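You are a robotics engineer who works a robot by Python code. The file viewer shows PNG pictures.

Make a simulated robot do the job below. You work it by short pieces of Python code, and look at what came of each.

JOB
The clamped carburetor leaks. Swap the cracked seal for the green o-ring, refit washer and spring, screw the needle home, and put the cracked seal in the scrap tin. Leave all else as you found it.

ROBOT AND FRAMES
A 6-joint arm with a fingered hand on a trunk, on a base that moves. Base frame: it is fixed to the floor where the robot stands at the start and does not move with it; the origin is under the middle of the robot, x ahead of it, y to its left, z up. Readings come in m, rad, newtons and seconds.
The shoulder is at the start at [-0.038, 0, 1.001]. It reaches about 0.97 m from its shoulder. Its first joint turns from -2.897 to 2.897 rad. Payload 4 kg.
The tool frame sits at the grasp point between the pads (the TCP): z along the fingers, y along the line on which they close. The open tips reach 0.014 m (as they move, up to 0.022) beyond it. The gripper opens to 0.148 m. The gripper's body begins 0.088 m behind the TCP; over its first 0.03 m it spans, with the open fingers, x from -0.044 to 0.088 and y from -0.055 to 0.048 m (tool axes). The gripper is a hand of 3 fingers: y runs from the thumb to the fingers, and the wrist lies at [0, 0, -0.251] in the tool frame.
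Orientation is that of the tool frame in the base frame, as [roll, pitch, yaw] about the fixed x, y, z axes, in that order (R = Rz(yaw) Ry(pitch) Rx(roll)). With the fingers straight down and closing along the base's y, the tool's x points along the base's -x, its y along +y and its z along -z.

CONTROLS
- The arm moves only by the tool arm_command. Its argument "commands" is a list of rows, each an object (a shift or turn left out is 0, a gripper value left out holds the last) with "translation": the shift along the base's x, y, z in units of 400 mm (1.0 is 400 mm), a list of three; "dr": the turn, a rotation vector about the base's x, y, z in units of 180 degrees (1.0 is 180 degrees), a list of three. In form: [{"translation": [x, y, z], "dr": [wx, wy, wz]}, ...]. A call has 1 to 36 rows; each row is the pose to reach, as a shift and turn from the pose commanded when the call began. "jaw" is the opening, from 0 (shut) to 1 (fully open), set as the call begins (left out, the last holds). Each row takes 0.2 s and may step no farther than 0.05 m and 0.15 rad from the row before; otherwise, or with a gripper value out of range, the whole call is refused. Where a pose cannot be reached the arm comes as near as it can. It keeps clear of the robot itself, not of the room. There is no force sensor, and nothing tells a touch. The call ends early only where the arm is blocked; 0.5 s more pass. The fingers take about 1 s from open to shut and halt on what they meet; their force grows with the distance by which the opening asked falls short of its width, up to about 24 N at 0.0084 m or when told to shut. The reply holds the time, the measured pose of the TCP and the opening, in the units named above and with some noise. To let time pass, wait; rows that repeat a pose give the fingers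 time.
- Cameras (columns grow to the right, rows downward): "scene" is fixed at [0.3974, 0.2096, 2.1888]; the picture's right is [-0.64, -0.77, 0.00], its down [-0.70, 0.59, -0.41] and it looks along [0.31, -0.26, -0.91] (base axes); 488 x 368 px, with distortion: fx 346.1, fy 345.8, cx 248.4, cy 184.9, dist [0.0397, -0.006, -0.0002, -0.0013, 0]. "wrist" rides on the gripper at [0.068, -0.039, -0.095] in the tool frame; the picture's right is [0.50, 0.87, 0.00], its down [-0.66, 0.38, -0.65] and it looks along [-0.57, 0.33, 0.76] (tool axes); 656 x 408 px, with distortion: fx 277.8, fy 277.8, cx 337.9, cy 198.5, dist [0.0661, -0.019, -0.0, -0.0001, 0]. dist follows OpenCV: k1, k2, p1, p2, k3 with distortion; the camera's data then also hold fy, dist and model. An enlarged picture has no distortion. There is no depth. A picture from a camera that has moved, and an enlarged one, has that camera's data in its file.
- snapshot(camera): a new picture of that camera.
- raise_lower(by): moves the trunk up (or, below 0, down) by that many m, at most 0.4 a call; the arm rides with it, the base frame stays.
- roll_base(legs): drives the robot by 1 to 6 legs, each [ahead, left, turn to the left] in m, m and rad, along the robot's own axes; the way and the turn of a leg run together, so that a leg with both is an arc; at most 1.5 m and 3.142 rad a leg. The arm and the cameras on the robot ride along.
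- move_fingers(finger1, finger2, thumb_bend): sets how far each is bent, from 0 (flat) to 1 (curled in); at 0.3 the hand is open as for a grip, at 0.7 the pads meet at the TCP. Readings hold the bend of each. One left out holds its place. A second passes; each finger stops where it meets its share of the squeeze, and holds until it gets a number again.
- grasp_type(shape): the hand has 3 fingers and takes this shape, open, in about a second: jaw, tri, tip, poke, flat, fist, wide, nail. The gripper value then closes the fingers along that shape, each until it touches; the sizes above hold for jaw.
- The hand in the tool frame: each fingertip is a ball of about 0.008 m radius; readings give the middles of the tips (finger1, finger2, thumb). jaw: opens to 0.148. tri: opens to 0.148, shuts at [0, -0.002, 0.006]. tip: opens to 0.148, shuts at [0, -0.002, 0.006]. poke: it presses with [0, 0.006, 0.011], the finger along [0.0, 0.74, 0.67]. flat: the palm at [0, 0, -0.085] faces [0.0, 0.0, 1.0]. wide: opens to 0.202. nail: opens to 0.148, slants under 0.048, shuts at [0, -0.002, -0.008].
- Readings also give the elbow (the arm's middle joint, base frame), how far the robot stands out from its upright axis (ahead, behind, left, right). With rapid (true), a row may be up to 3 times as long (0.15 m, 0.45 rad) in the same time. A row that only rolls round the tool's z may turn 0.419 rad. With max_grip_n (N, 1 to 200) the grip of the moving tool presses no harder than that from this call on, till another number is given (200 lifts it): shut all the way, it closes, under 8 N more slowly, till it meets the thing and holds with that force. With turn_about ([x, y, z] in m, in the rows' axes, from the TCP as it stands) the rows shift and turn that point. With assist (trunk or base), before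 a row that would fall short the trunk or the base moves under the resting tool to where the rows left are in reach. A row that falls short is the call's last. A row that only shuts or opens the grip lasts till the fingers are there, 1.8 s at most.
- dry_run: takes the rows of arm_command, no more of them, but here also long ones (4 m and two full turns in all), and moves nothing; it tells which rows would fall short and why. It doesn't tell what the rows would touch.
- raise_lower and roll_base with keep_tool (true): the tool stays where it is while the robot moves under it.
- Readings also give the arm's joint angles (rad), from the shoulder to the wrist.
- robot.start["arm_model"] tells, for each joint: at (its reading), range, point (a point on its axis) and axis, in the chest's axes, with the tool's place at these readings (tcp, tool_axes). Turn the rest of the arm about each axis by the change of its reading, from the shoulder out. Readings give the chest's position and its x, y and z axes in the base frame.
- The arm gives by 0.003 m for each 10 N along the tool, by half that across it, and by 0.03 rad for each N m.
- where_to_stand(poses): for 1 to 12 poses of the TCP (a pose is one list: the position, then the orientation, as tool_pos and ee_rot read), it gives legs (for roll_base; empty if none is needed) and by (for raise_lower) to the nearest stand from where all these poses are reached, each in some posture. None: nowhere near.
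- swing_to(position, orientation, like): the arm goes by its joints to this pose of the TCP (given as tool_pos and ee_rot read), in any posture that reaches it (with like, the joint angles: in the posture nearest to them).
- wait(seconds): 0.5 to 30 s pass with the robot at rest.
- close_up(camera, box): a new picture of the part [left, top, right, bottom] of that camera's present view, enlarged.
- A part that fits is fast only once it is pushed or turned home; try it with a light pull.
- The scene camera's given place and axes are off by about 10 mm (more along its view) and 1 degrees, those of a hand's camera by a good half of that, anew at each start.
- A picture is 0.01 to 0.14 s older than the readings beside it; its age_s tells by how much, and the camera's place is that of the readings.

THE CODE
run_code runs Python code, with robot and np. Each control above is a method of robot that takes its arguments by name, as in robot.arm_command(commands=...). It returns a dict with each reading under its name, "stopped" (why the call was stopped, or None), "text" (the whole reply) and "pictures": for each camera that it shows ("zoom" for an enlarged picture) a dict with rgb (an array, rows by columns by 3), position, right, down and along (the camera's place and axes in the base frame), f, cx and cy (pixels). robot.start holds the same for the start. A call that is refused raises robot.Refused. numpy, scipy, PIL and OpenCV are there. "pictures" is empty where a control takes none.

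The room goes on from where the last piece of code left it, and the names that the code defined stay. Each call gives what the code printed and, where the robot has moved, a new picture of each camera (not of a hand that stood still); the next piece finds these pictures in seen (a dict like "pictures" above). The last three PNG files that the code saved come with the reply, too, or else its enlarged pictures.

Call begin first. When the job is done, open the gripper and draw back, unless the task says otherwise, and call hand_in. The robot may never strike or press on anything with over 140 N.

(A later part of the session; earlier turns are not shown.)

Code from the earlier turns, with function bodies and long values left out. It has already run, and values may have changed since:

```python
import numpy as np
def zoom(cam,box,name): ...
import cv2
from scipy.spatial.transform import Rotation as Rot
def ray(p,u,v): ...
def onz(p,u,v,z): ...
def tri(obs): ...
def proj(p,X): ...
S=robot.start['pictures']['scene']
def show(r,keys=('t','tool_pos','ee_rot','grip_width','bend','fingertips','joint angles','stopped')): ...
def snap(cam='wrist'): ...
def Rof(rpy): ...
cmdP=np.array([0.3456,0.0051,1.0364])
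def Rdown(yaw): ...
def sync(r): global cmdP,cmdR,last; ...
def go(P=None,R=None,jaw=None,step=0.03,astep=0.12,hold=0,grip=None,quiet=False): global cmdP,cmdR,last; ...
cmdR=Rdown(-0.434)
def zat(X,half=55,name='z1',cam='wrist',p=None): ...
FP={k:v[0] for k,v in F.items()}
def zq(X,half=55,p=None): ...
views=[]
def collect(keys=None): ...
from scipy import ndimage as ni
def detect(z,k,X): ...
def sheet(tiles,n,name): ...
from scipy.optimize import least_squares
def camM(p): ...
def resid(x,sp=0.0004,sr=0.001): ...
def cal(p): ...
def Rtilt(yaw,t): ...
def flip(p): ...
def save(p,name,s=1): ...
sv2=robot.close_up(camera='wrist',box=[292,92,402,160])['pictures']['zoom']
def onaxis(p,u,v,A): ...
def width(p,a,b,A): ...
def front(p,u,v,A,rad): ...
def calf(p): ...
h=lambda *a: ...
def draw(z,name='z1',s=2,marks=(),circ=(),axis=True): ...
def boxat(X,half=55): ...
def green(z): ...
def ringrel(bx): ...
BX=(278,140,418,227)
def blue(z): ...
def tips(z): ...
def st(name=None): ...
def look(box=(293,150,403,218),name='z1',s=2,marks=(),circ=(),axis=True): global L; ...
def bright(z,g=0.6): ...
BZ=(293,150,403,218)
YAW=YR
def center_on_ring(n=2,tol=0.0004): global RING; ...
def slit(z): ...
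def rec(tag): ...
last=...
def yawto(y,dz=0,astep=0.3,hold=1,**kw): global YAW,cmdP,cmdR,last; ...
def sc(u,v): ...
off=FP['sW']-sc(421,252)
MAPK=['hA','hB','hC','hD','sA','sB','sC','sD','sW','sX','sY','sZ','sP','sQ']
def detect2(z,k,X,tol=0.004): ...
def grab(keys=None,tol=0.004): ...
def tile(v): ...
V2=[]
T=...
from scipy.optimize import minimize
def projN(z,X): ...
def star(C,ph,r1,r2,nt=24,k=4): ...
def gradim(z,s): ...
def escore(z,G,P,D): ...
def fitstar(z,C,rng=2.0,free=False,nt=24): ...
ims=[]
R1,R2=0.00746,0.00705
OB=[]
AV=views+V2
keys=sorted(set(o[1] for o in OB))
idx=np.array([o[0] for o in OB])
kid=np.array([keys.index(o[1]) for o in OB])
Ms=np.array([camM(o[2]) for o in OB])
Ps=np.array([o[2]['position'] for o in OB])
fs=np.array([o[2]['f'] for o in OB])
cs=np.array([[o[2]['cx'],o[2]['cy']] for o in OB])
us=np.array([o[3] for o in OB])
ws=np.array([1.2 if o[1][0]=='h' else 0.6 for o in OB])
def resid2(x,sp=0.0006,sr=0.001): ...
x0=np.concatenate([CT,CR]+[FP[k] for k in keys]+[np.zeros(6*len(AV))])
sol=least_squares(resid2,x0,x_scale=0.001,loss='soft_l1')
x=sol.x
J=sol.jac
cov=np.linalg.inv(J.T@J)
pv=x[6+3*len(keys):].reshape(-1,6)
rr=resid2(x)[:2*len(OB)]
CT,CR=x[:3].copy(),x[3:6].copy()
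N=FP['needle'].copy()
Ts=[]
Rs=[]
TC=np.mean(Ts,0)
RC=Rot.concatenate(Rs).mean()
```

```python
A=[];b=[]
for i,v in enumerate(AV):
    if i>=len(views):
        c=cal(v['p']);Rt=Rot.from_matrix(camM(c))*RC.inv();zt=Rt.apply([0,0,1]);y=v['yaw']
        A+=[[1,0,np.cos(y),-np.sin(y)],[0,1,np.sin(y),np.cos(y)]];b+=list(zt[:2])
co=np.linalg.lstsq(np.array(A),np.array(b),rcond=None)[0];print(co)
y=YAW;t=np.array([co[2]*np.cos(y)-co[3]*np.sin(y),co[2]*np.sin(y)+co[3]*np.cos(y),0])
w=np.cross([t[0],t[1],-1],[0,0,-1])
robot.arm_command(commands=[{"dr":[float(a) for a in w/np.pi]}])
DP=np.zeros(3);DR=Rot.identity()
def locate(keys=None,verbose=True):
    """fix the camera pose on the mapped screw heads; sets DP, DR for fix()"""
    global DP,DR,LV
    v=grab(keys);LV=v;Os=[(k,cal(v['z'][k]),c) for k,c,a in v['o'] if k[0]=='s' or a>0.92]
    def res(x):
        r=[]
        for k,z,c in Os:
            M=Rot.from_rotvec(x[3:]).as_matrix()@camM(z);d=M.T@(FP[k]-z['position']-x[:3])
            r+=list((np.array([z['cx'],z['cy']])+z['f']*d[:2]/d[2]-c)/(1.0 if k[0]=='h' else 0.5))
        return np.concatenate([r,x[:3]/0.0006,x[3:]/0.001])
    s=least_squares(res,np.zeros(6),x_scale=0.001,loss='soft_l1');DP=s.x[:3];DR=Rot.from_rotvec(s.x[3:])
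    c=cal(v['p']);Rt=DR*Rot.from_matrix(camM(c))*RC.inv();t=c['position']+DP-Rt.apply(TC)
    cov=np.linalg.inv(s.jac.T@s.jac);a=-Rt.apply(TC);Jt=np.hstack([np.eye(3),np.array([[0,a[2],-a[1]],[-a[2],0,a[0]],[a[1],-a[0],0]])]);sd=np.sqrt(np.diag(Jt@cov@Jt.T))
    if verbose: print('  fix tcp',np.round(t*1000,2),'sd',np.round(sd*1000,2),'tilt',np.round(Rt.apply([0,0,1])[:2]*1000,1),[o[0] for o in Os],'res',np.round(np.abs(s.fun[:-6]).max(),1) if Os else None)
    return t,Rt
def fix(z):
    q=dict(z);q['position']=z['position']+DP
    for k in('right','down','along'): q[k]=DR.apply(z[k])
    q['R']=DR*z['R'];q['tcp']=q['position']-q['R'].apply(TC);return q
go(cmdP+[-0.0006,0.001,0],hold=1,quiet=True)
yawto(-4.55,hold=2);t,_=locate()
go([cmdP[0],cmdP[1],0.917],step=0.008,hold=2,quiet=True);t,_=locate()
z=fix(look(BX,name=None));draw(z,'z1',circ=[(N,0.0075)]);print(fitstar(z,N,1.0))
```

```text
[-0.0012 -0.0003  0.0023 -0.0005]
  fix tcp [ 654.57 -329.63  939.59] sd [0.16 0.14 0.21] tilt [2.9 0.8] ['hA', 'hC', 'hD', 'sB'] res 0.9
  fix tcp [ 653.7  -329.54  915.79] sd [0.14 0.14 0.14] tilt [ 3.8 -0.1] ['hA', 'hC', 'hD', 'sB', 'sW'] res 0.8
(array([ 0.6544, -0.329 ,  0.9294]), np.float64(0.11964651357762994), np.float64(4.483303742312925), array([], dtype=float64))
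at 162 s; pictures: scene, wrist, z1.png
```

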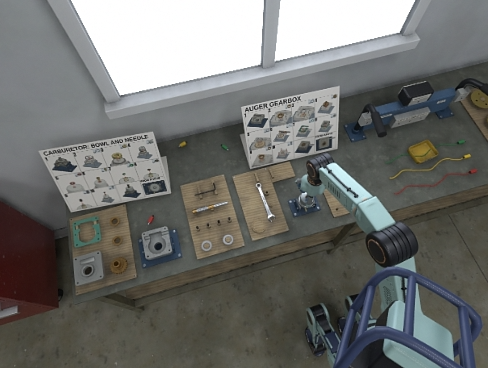

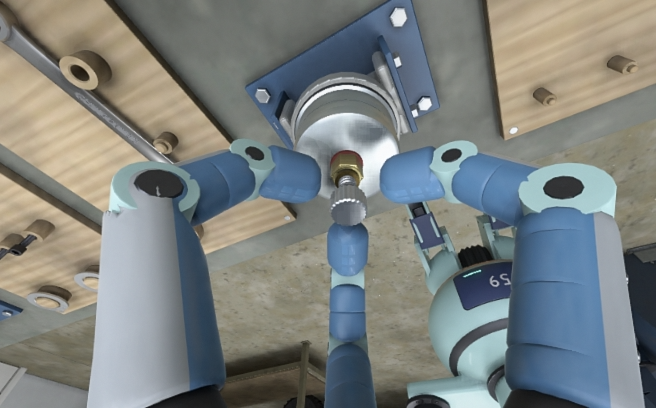

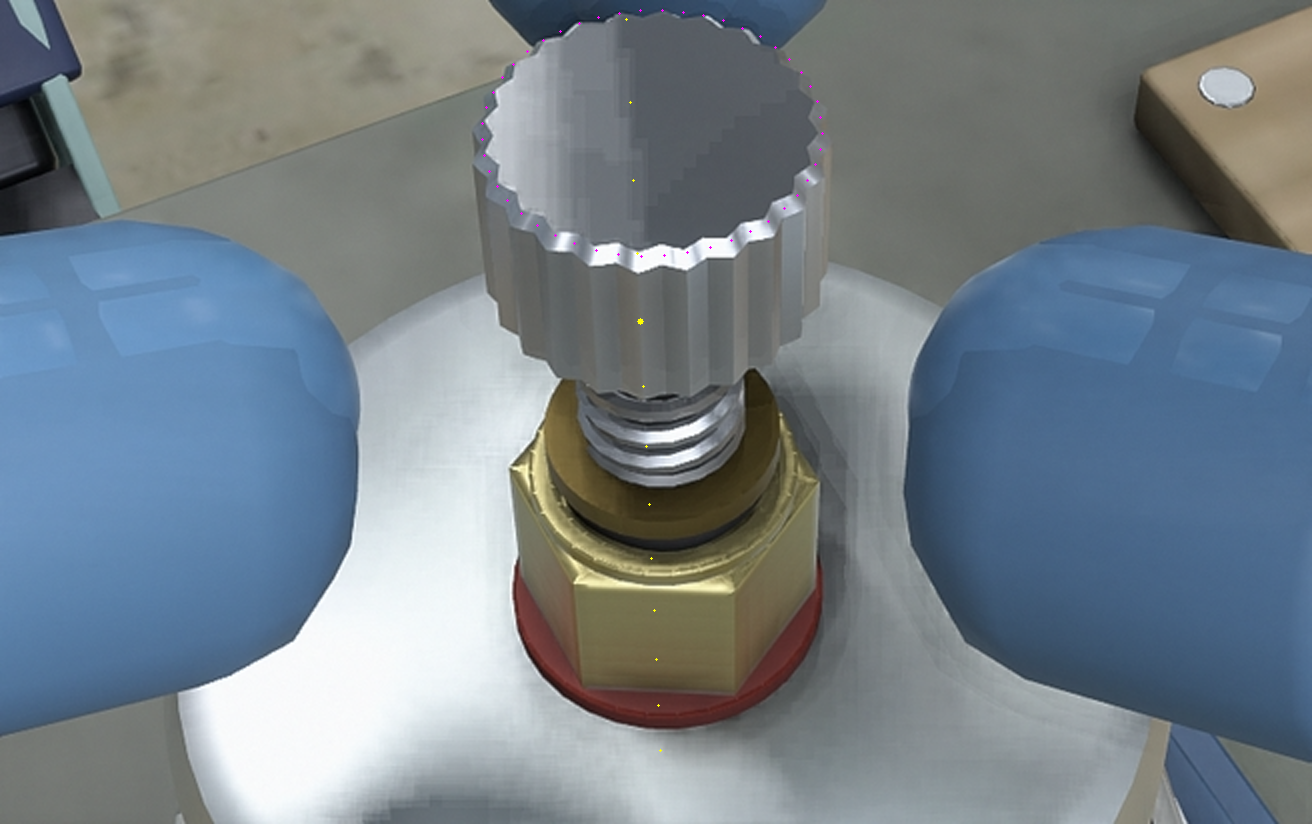

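```python
go(cmdP+[0.0007,0.0004,0.0],hold=2,quiet=True);t,_=locate()
BN=(293,170,403,238)
def ncheck(zn=None,name=None):
    z=look(BN,name=None);C,ph,s_,_=fitstar(z,np.array([N[0],N[1],zn or N[2]]),1.5)
    zt=z['R'].apply([-1,0,0]);yaw=np.arctan2(zt[1],zt[0])
    print('  yaw',round(YAW,2),'phase',round(np.degrees(ph),1),'rel hand',round(np.degrees(ph-yaw)%15,1),'px',np.round(projN(z,C),1),'score',round(s_,1),'w',last['grip_width'])
    if name: draw(z,name)
    return z
ncheck()
go(jaw=0.0,grip=12,hold=4);print(last['fingertips']);ncheck(name='z1')
for i in range(4):
    yawto(YAW+0.09,astep=0.05,hold=2);ncheck(name='z2')
```

```text
fix tcp [ 654.38 -328.64  915.86] sd [0.17 0.12 0.16] tilt [ 3.6 -0.7] ['hA', 'hC', 'hD', 'sB', 'sW'] res 0.7
  yaw -4.55 phase 7.4 rel hand 13.1 px [312.  148.7] score 3.4 w 0.0283
pos [ 0.6544 -0.3266  0.9138] err mm [-1.6  2.3 -3.2] rot err [-0.001 -0.001  0.   ] w 0.0124
[[0.0123, 0.0065, -0.0099], [-0.0113, 0.006, -0.0079], [-0.0001, -0.0126, -0.0092]]
  yaw -4.55 phase 6.7 rel hand 12.5 px [310.4 142.7] score 4.3 w 0.0124
  yaw -4.46 phase 6.8 rel hand 7.2 px [314.7 140. ] score 3.3 w 0.0119
  yaw -4.37 phase 6.8 rel hand 2.3 px [318.1 138.2] score 4.1 w 0.0119
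  yaw -4.28 phase 7.3 rel hand 12.7 px [316.9 138.6] score 4.5 w 0.0119
  yaw -4.19 phase 11.7 rel hand 11.7 px [317.3 140.2] score 4.0 w 0.0115
at 168 s; pictures: scene, wrist, z1.png, z2.png
```

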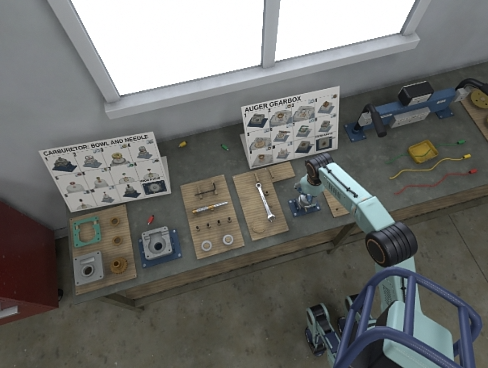

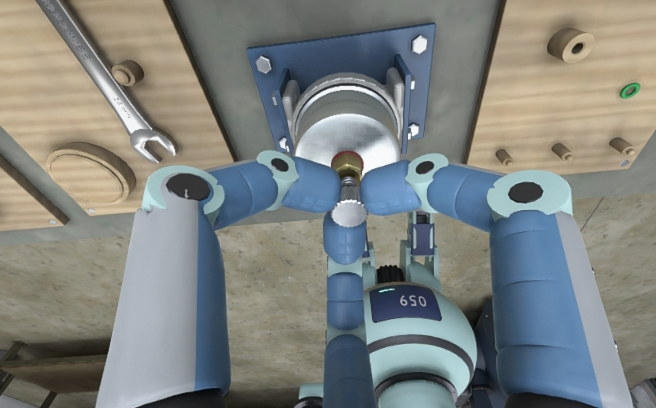

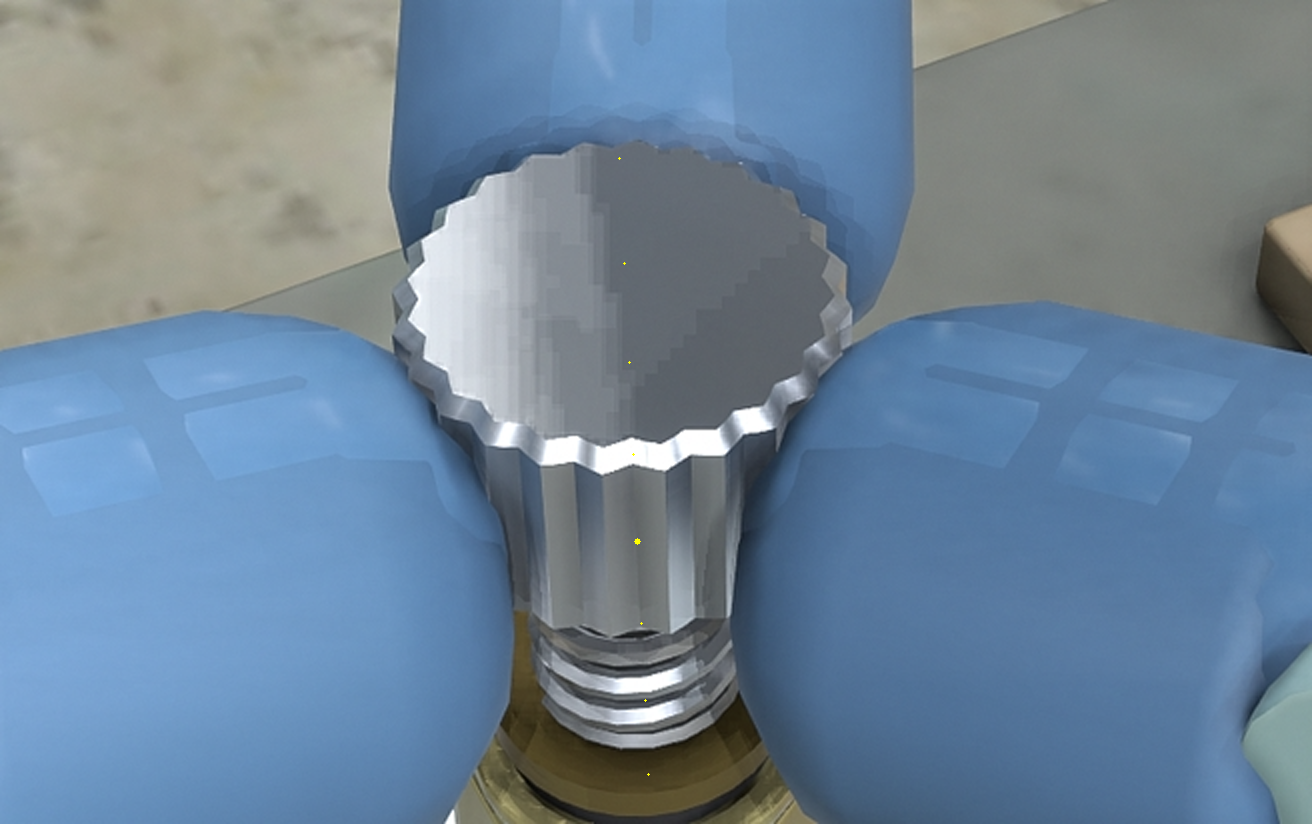

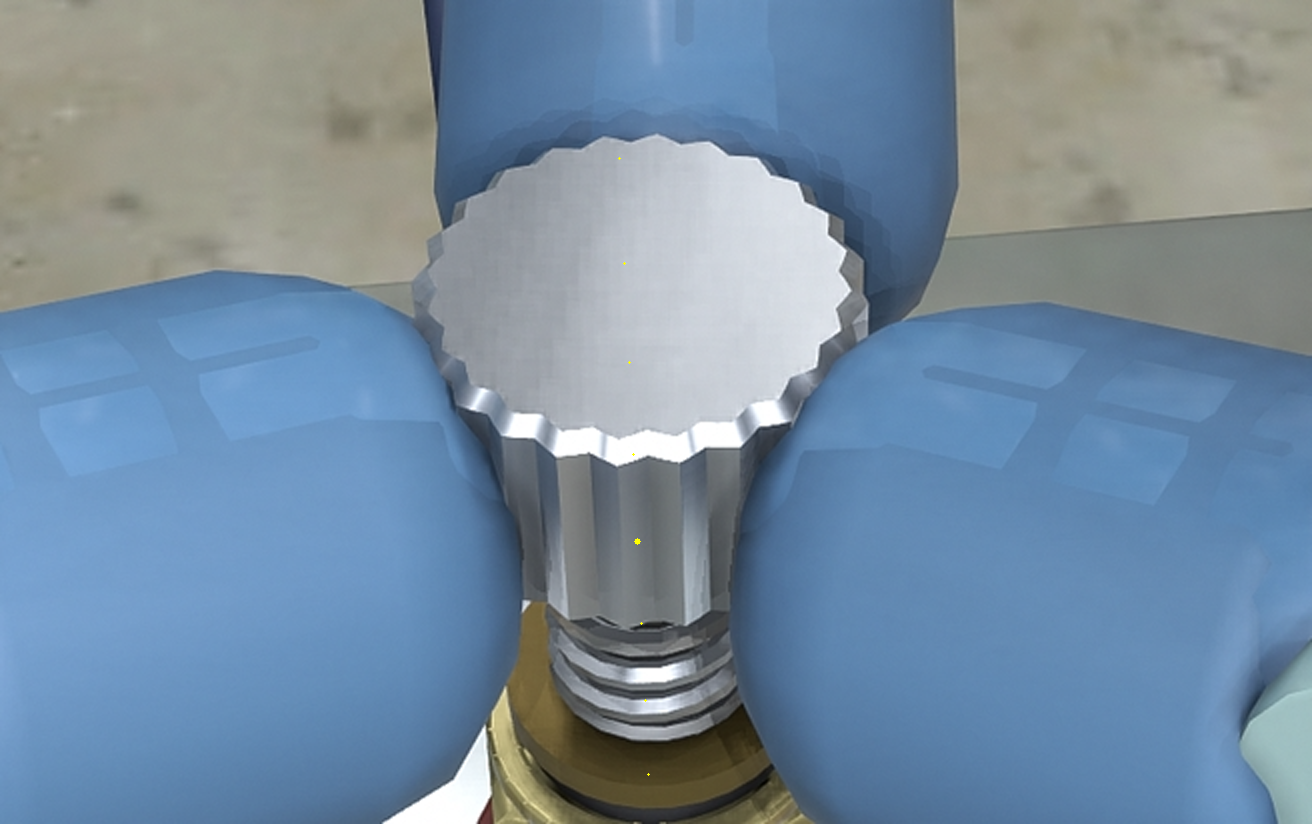

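```python
for d in (0.09,0.09,0.2,0.5):
    yawto(YAW+d,dz=0.0008*d/6.283,astep=0.1,hold=2);ncheck()
for y in (-2.2,-1.1,0.0,0.9):
    yawto(y,dz=0.0008*(y-YAW)/6.283,astep=0.2,hold=2);ncheck(name='z1')
go(jaw=0.2,hold=3)
def height(C=None):
    t,_=locate();z=fix(look(BN,name=None));C,ph,s_,_=fitstar(z,N+[0,0,H0],2.0);u=projN(z,C);X=onaxis(z,u[0],u[1],N)
    print('  head',np.round(X*1000,2),'rise',round((X[2]-N[2])*1000,2),'phase',round(np.degrees(ph),1),'score',round(s_,1));return X[2]-N[2],z,t
H0=0.0005;H0,z,t=height();draw(z,'z2')
```

```text
yaw -4.1 phase 4.4 rel hand 14.4 px [317.2 139.6] score 4.0 w 0.0115
  yaw -4.01 phase 0.6 rel hand 5.5 px [313.9 143.8] score 4.5 w 0.0116
  yaw -3.81 phase 1.4 rel hand 9.8 px [312.8 142.9] score 5.3 w 0.012
  yaw -3.31 phase 12.9 rel hand 7.4 px [316.2 142.5] score 3.7 w 0.012
  yaw -2.2 phase 0.3 rel hand 6.2 px [317.8 148.9] score 3.3 w 0.012
  yaw -1.1 phase 3.4 rel hand 6.6 px [315.4 156.8] score 6.6 w 0.0121
  yaw 0.0 phase 3.3 rel hand 3.0 px [309.8 158.5] score 3.7 w 0.0112
  yaw 0.9 phase 9.1 rel hand 2.1 px [311.3 152.1] score 4.5 w 0.0111
pos [ 0.6547 -0.3284  0.9165] err mm [-1.3  0.5 -1.1] rot err [-0.004  0.003  0.003] w 0.0296
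  fix tcp [ 654.97 -329.31  917.71] sd [0.16 0.12 0.16] tilt [-1.3 -3.8] ['hA', 'sW', 'sY'] res 0.5
  head [ 654.55 -329.1   930.11] rise 0.71 phase 9.0 score 5.2
at 181 s; pictures: scene, wrist, z1.png, z2.png
```

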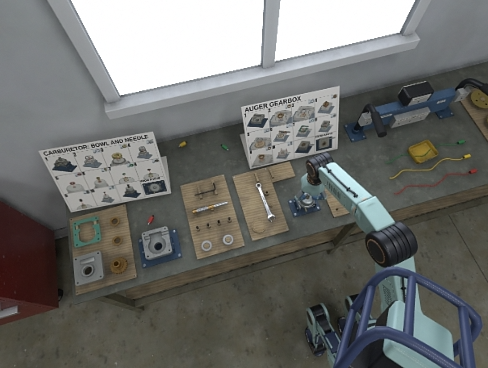

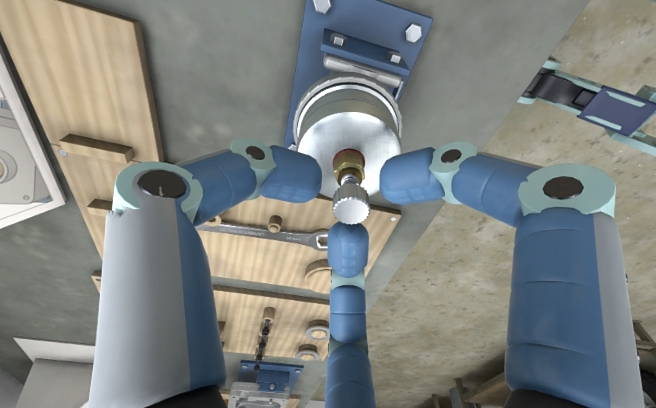

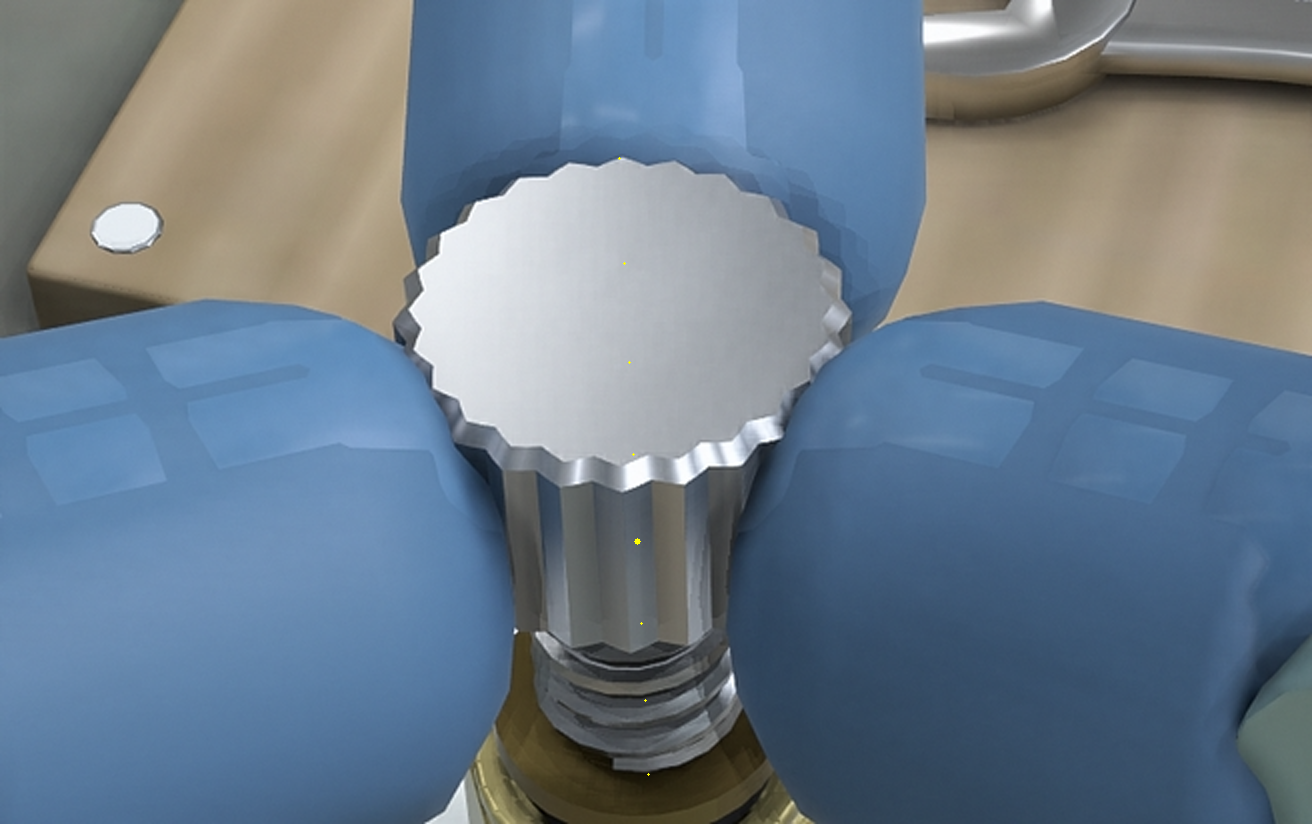

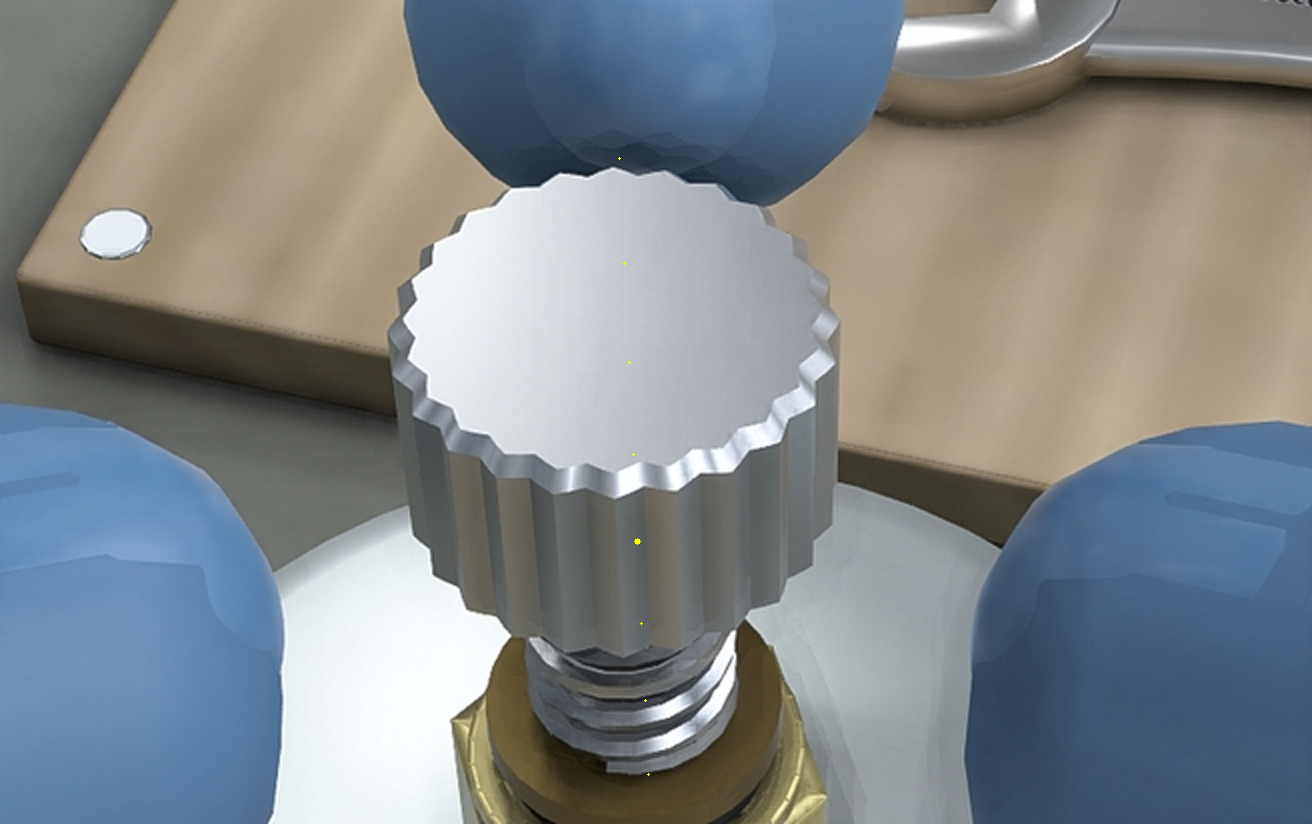

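```python
def unstroke(grip=8):
    global H0
    yawto(-4.55,astep=0.4,hold=2)
    t,_=locate(verbose=False);tgt=np.array([N[0],N[1],0.9163+H0]);d=tgt-t
    if np.abs(d).max()>0.0006: go(cmdP+d*0.8,hold=1,quiet=True)
    print(' start off',np.round(d*1000,1))
    go(jaw=0.0,grip=grip,hold=3,quiet=True);ncheck(N[2]+H0)
    yawto(0.9,dz=0.0007,astep=0.25,hold=2);ncheck(N[2]+H0+0.0007)
    go(jaw=0.2,hold=3,quiet=True);H0+=0.0007;H0,z,t=height();return z
ims=[]
for i in range(2): ims.append(unstroke()['rgb'])
sheet(ims,2,'a')
```

```text
start off [-0.7  1.  -0.5]
  yaw -4.55 phase 9.1 rel hand 14.7 px [313.1 150.8] score 4.2 w 0.0128
  yaw 0.9 phase 13.8 rel hand 7.1 px [319.9 158.5] score 4.1 w 0.0126
  fix tcp [ 654.28 -328.31  918.46] sd [0.14 0.12 0.15] tilt [-3.8 -3.4] ['hA', 'sW', 'sY'] res 0.4
  head [ 654.56 -329.11  930.79] rise 1.4 phase 14.2 score 4.7
 start off [ 0.2 -0.   0. ]
  yaw -4.55 phase 14.5 rel hand 5.1 px [315.5 149.4] score 4.0 w 0.0129
  yaw 0.9 phase 13.6 rel hand 6.9 px [317.7 149.3] score 4.5 w 0.0119
  fix tcp [ 654.34 -329.01  918.41] sd [0.15 0.12 0.15] tilt [ 0.2 -1.5] ['hA', 'sW', 'sY'] res 0.6
  head [ 654.64 -329.11  931.55] rise 2.16 phase 13.7 score 4.9
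at 207 s; pictures: scene, wrist, a.png
```

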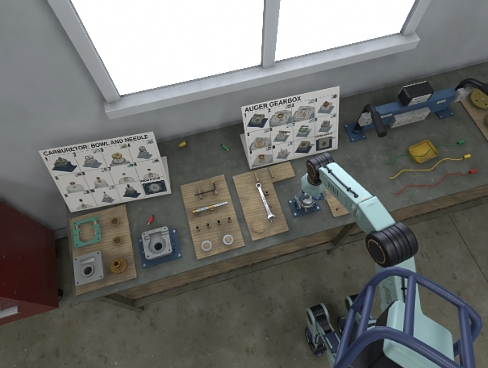

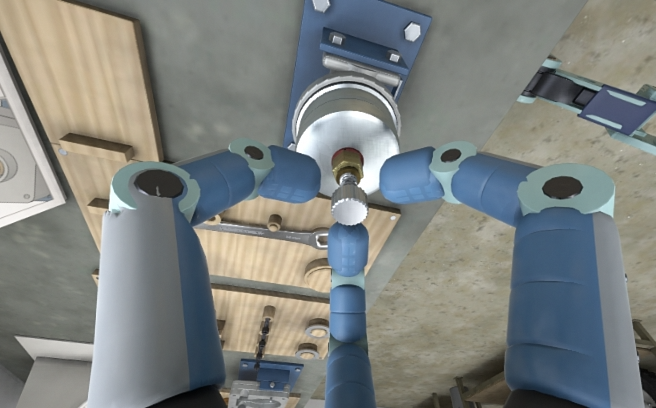

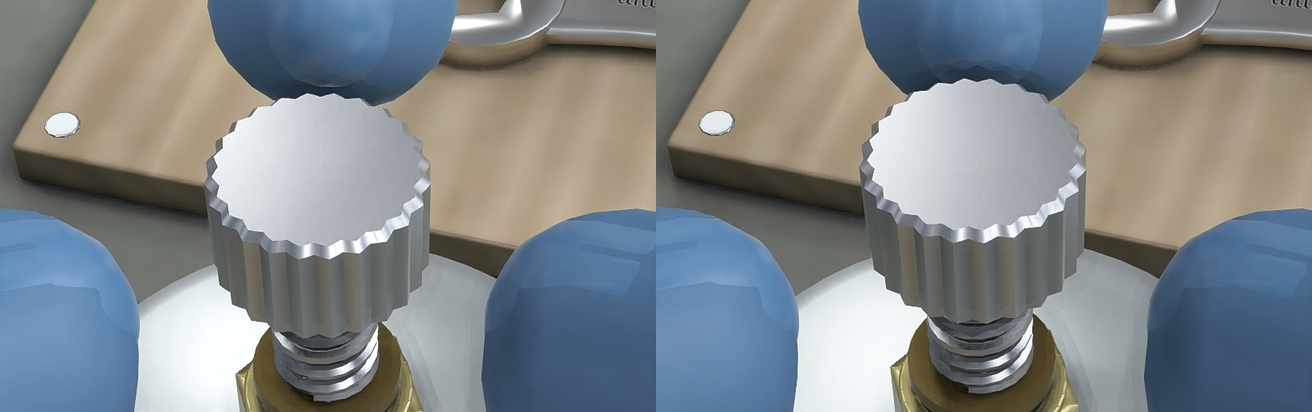

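```python
ims=[]
for i in range(4):
    h0=H0;ims.append(unstroke()['rgb'])
    if H0-h0<0.0005: break
sheet(ims,2,'a')
```

```text
start off [ 0.2 -0.8  0.2]
  yaw -4.55 phase 13.7 rel hand 4.2 px [316.5 145.6] score 3.5 w 0.012
  yaw 0.9 phase 7.6 rel hand 0.9 px [319.3 149.2] score 3.9 w 0.0117
  fix tcp [ 654.5  -328.88  918.56] sd [0.14 0.12 0.15] tilt [ 0.6 -1.2] ['hA', 'sW', 'sY'] res 0.3
  head [ 654.7  -329.12  932.15] rise 2.76 phase 7.8 score 5.0
 start off [-0.2  0.6 -0.8]
  yaw -4.55 phase 7.8 rel hand 13.5 px [321.  149.1] score 4.1 w 0.0134
  yaw 0.9 phase 1.3 rel hand 9.5 px [322.  145.9] score 3.8 w 0.0137
  fix tcp [ 654.33 -328.29  919.05] sd [0.16 0.12 0.18] tilt [ 1.1 -3. ] ['hA', 'sW', 'sY'] res 0.2
  head [ 654.8  -329.13  932.38] rise 2.99 phase 2.0 score 4.5
at 234 s; pictures: scene, wrist, a.png
```

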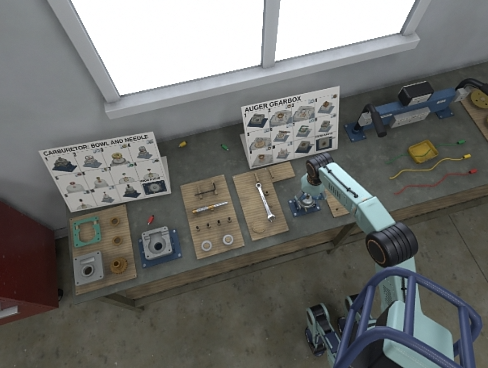

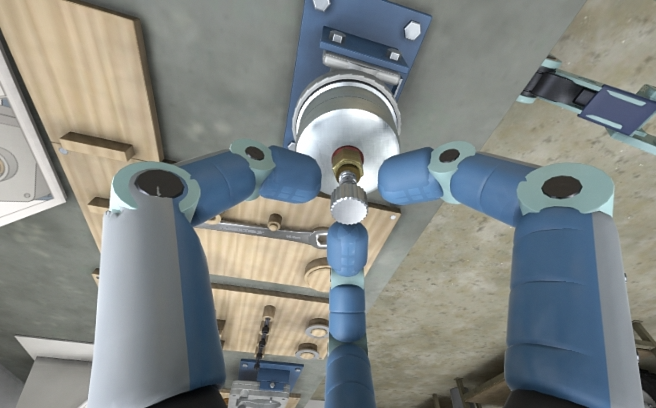

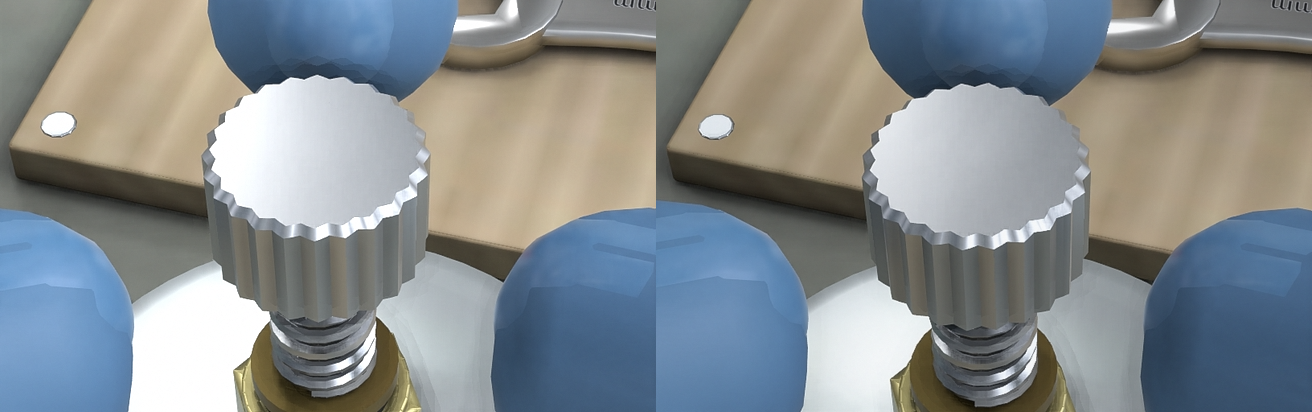

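```python
YW=-0.40
yawto(YW,hold=2)
def servo(tgt,tol=0.0003,n=4,axes=(1,1,1),keys=None,gain=0.9):
    for i in range(n):
        t,Rt=locate(keys,verbose=False);d=(np.asarray(tgt)-t)*axes
        print('  servo off',np.round(d*1000,2),len(LV['o']))
        if np.abs(d).max()<tol or i==n-1: break
        go(cmdP+d*gain,hold=2,quiet=True)
    return t,Rt
servo([N[0],N[1],0.9163+H0+0.0005])
go(jaw=0.0,grip=6,hold=4,quiet=True);ncheck(N[2]+H0);locate()
ims=[]
for i in range(2):
    go(cmdP+[0,0,0.002],step=0.001,hold=1,quiet=True);locate();ncheck(N[2]+H0+0.002*(i+1));ims.append(look(BX,name=None)['rgb'])
sheet(ims,2,'a')
```

```text
servo off [-0.74 -0.33 -0.27] 6
  servo off [0.   0.26 0.81] 6
  servo off [ 0.74 -0.33 -0.18] 6
  servo off [-0.08  0.49  0.87] 6
  yaw -0.4 phase 4.4 rel hand 12.2 px [314.1 139.1] score 6.5 w 0.0132
  fix tcp [ 654.71 -329.29  919.12] sd [0.08 0.17 0.08] tilt [-0.9 -3.3] ['hA', 'hB', 'hC', 'sD', 'sW', 'sX'] res 1.2
  fix tcp [ 654.62 -329.19  921.43] sd [0.07 0.13 0.07] tilt [-0.4 -4.3] ['hA', 'hB', 'hC', 'sD', 'sW', 'sX'] res 1.0
  yaw -0.4 phase 4.7 rel hand 12.5 px [315.2 140.4] score 5.9 w 0.0132
  fix tcp [ 654.72 -329.19  923.83] sd [0.07 0.1  0.08] tilt [-0.5 -4.4] ['hA', 'hB', 'hC', 'sD', 'sW', 'sX', 'sZ'] res 0.9
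  yaw -0.4 phase 4.6 rel hand 12.4 px [325.3 150.8] score 2.2 w 0.0132
at 241 s; pictures: scene, wrist, a.png
```

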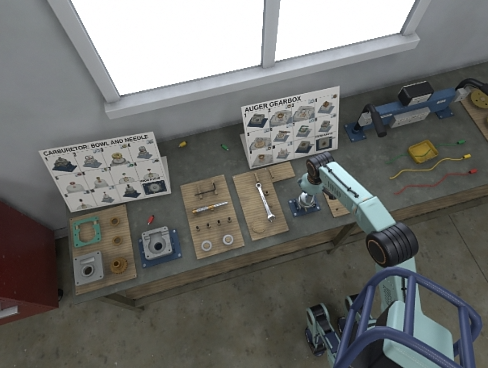

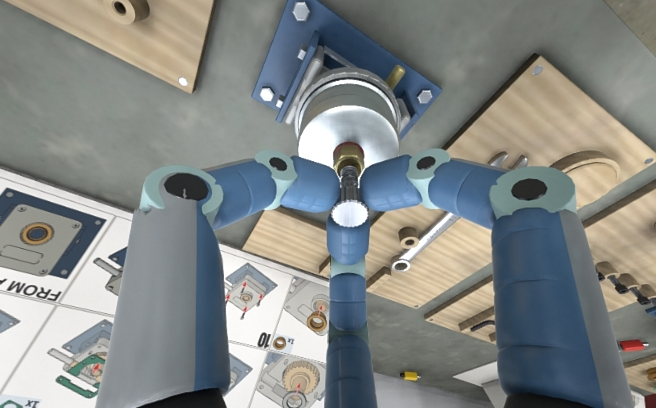

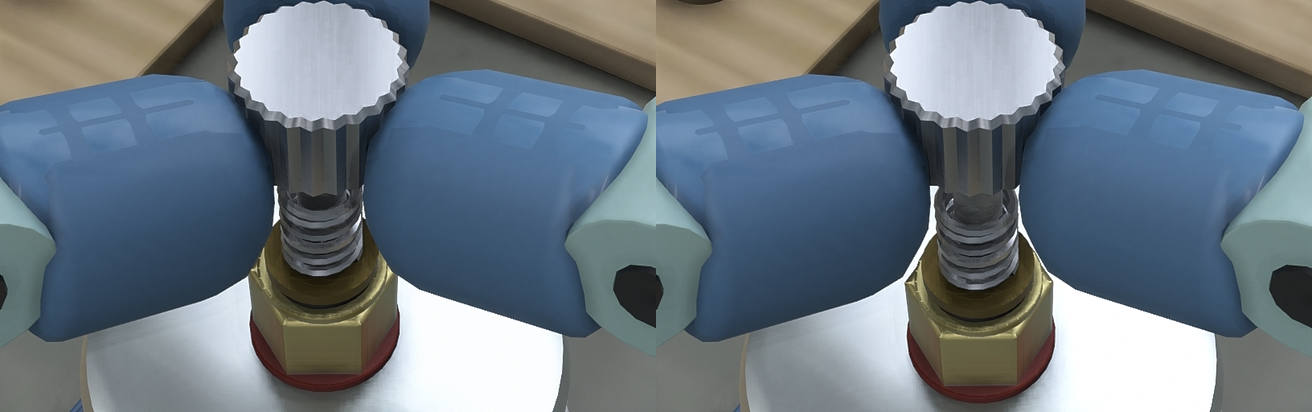

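```python
ims=[]
BL=(278,115,418,202)
for i in range(6):
    go(cmdP+[0,0,0.004],step=0.001,hold=1,quiet=True);t,_=locate();ims.append(look(BL,name=None)['rgb'])
sheet(ims,2,'a')
```

```text
fix tcp [ 654.25 -328.12  927.15] sd [0.07 0.09 0.08] tilt [-1.  -4.2] ['hA', 'hB', 'hC', 'sD', 'sW', 'sX', 'sZ'] res 0.8
  fix tcp [ 654.96 -328.77  931.64] sd [0.08 0.11 0.08] tilt [-0.1 -4.1] ['hB', 'hC', 'sD', 'sW', 'sX', 'sZ'] res 0.8
  fix tcp [ 654.53 -329.48  935.02] sd [0.08 0.11 0.09] tilt [ 0.  -4.7] ['hA', 'hB', 'hC', 'sD', 'sW', 'sX', 'sZ'] res 0.8
  fix tcp [ 654.24 -329.65  939.31] sd [0.08 0.1  0.08] tilt [-0.5 -4. ] ['hA', 'hB', 'hC', 'sD', 'sW', 'sX', 'sZ'] res 1.1
  fix tcp [ 654.78 -328.78  943.48] sd [0.09 0.12 0.09] tilt [-0.6 -4.1] ['hB', 'hC', 'sD', 'sW', 'sX', 'sZ'] res 0.7
  fix tcp [ 655.07 -328.85  947.47] sd [0.09 0.13 0.09] tilt [-0.1 -4.3] ['hB', 'hC', 'sD', 'sW', 'sX', 'sZ'] res 0.9
at 248 s; pictures: scene, wrist, a.png
```

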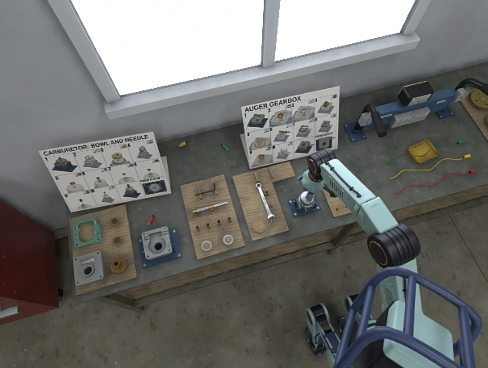

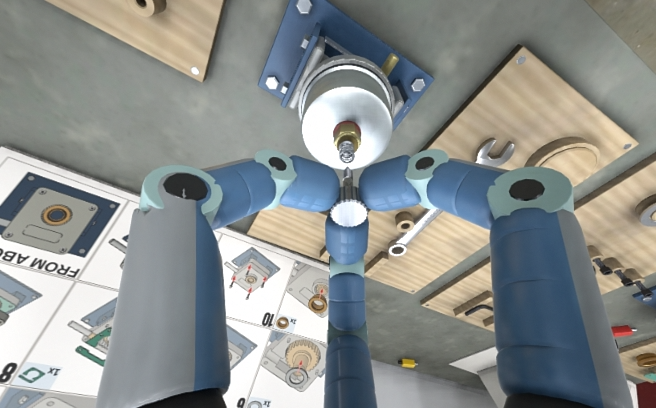

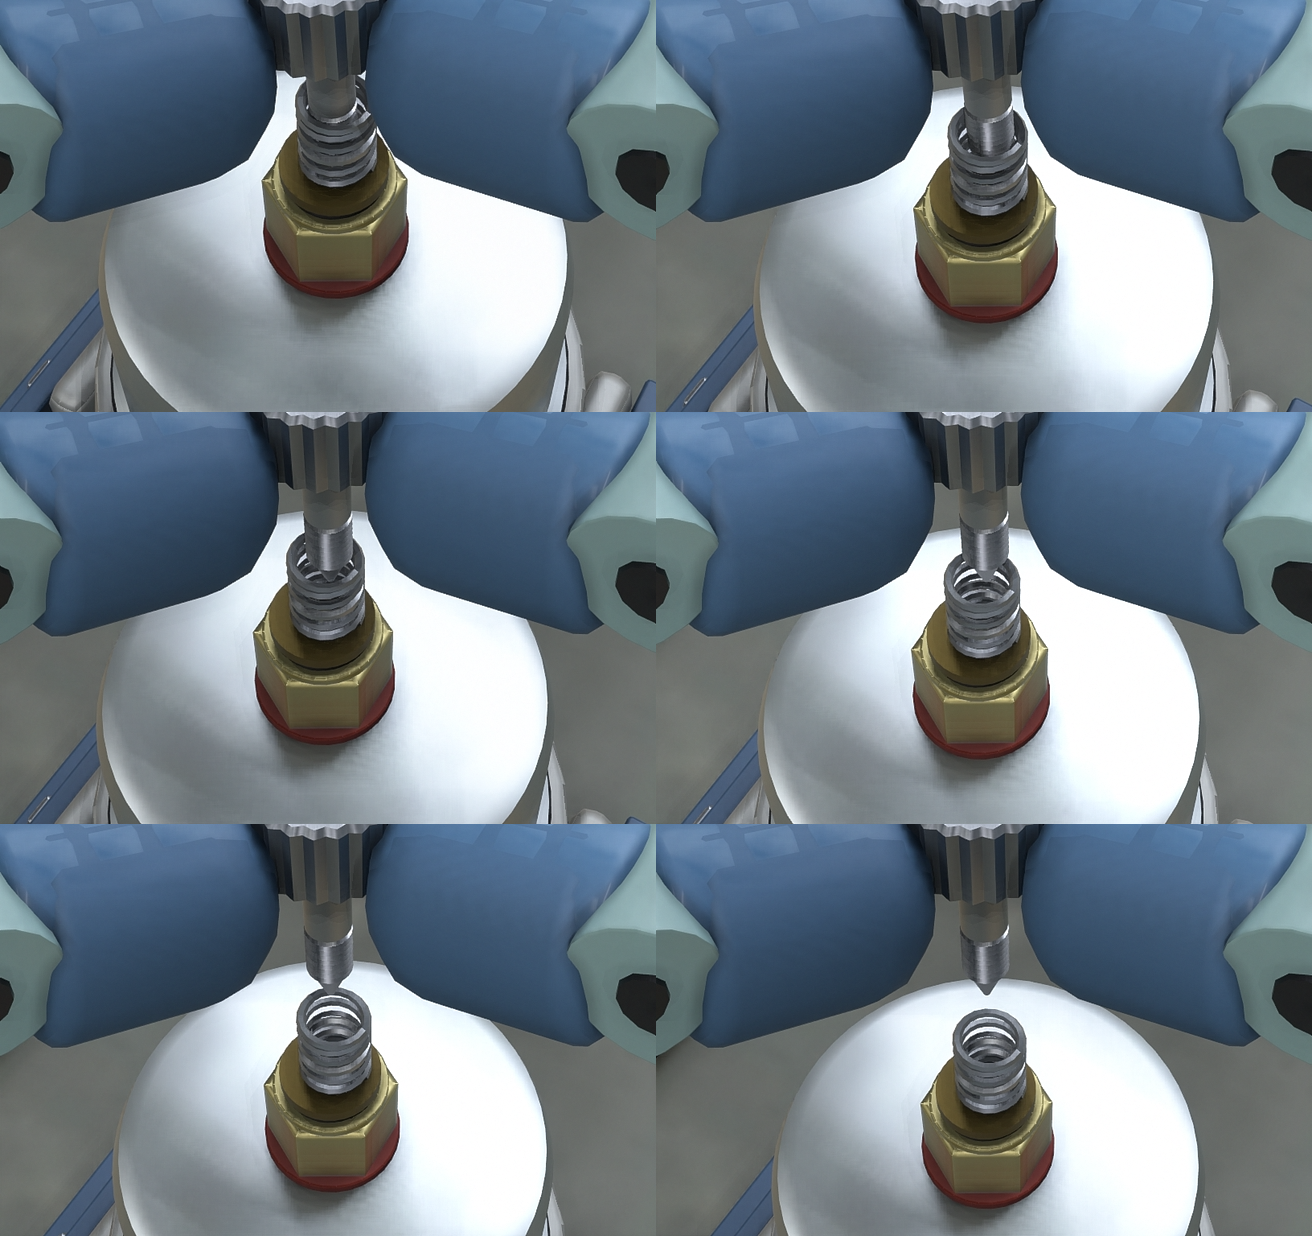

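```python
z=fix(look(BZ,name=None));zN=fix(look(BN,name=None))
C,ph,s_,_=fitstar(zN,z['tcp']+[0,0,0.0133],1.5);print('head in tool',z['R'].inv().apply(C-z['tcp'])*1000,s_)
zl=fix(L if False else look(BL,name=None))
tipX=onaxis(zl,331,170,np.array([N[0]+0.0004,N[1]+0.0002,0.93]));print('tip',tipX,zl['R'].inv().apply(tipX-zl['tcp'])*1000)
TIPT=zl['R'].inv().apply(tipX-zl['tcp']);TIPPX=(331,170)
draw(zl,'z1',circ=[(np.array([N[0],N[1],0.9195]),0.0042),(np.array([N[0],N[1],0.9077]),0.006)])
go(cmdP+[0,0,0.02],step=0.005,quiet=True)
HO=FP['hole'].copy()
go([HO[0]+0.001,HO[1]-0.0005,cmdP[2]],step=0.015,quiet=True)
go([cmdP[0],cmdP[1],HO[2]+TIPT[2]+0.008],step=0.015,hold=2,quiet=True)
t,_=locate();z=fix(look(BL,name=None));draw(z,'z2',circ=[(HO,0.0029),(HO,0.0079)])
```

```text
head in tool [ -0.7666  -0.1393 -13.2983] 6.016878111638
tip [ 0.655  -0.3295  0.9262] [-0.1677 -0.5454 21.2969]
  fix tcp [ 617.09 -465.38  851.82] sd [0.3  0.29 0.51] tilt [-1.1 -3.6] ['sC'] res 0.0
at 254 s; pictures: scene, wrist, z1.png, z2.png
```

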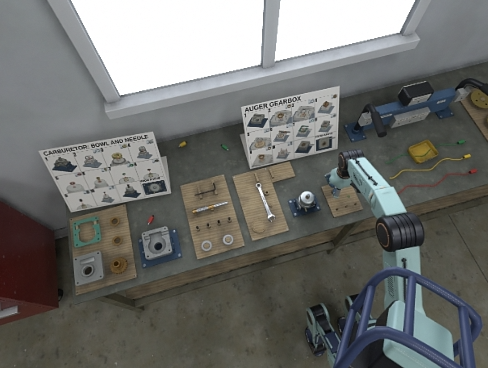

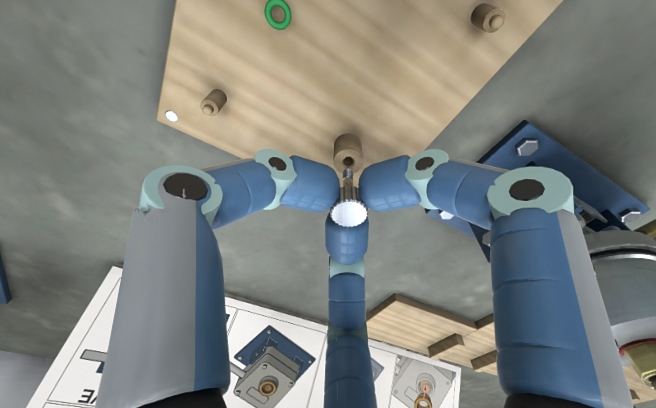

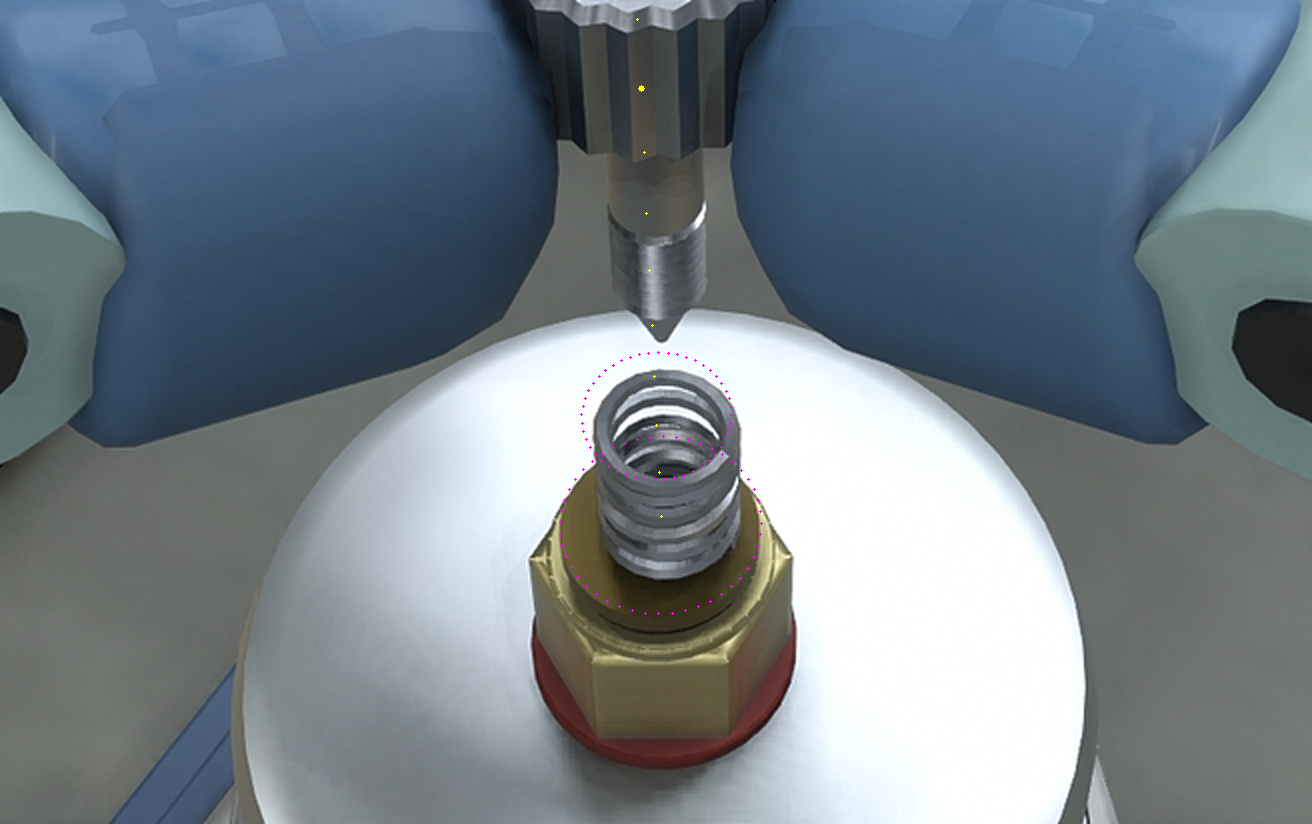

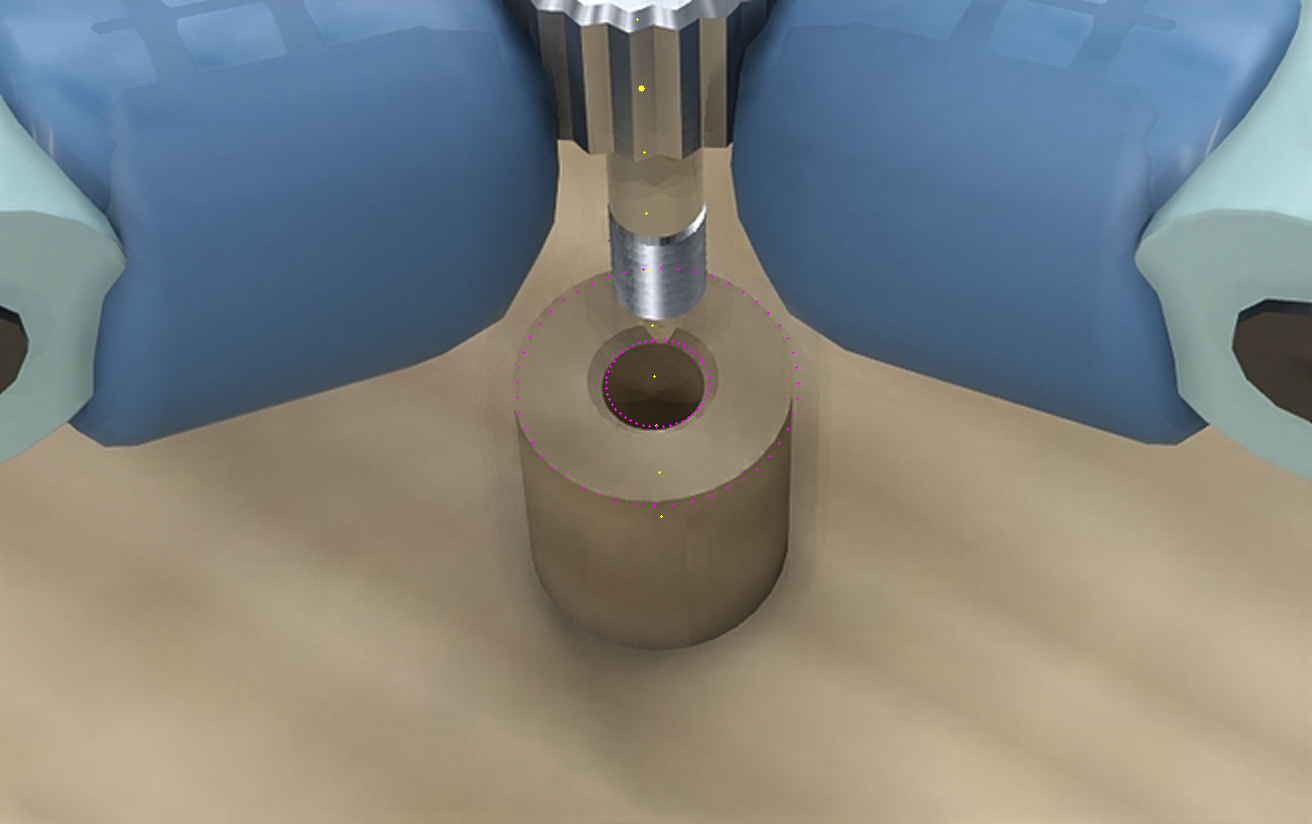

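```python
X=onz(z,326.3,191.5,HO[2]);tipw=z['tcp']+z['R'].apply([-0.0004,-0.0004,0.0213]);d=X-tipw;print(X,d*1000)
go(cmdP+[d[0]*0.8,d[1]*0.8,0],hold=1,quiet=True)
ims=[]
for dz in (0.004,0.004,0.005,0.006):
    go(cmdP-[0,0,dz],step=0.002,hold=1,quiet=True);t,_=locate();ims.append(look(BX,name=None)['rgb'])
sheet(ims,2,'a')
```

```text
[ 0.6179 -0.4652  0.8248] [ 0.6072  0.7441 -5.7073]
  fix tcp [ 619.64 -465.1   849.11] sd [0.41 0.41 0.74] tilt [-1.  -5.4] ['sC'] res 0.1
  fix tcp [ 619.55 -465.99  844.6 ] sd [0.33 0.34 0.56] tilt [-0.1 -3.1] ['sC'] res 0.1
  fix tcp [ 618.82 -465.23  840.91] sd [0.08 0.12 0.12] tilt [-1.5 -4.1] ['hC', 'sC'] res 0.6
  fix tcp [ 618.85 -465.15  835.1 ] sd [0.08 0.13 0.11] tilt [-1.2 -4. ] ['hC', 'sC'] res 0.5
at 258 s; pictures: scene, wrist, a.png
```

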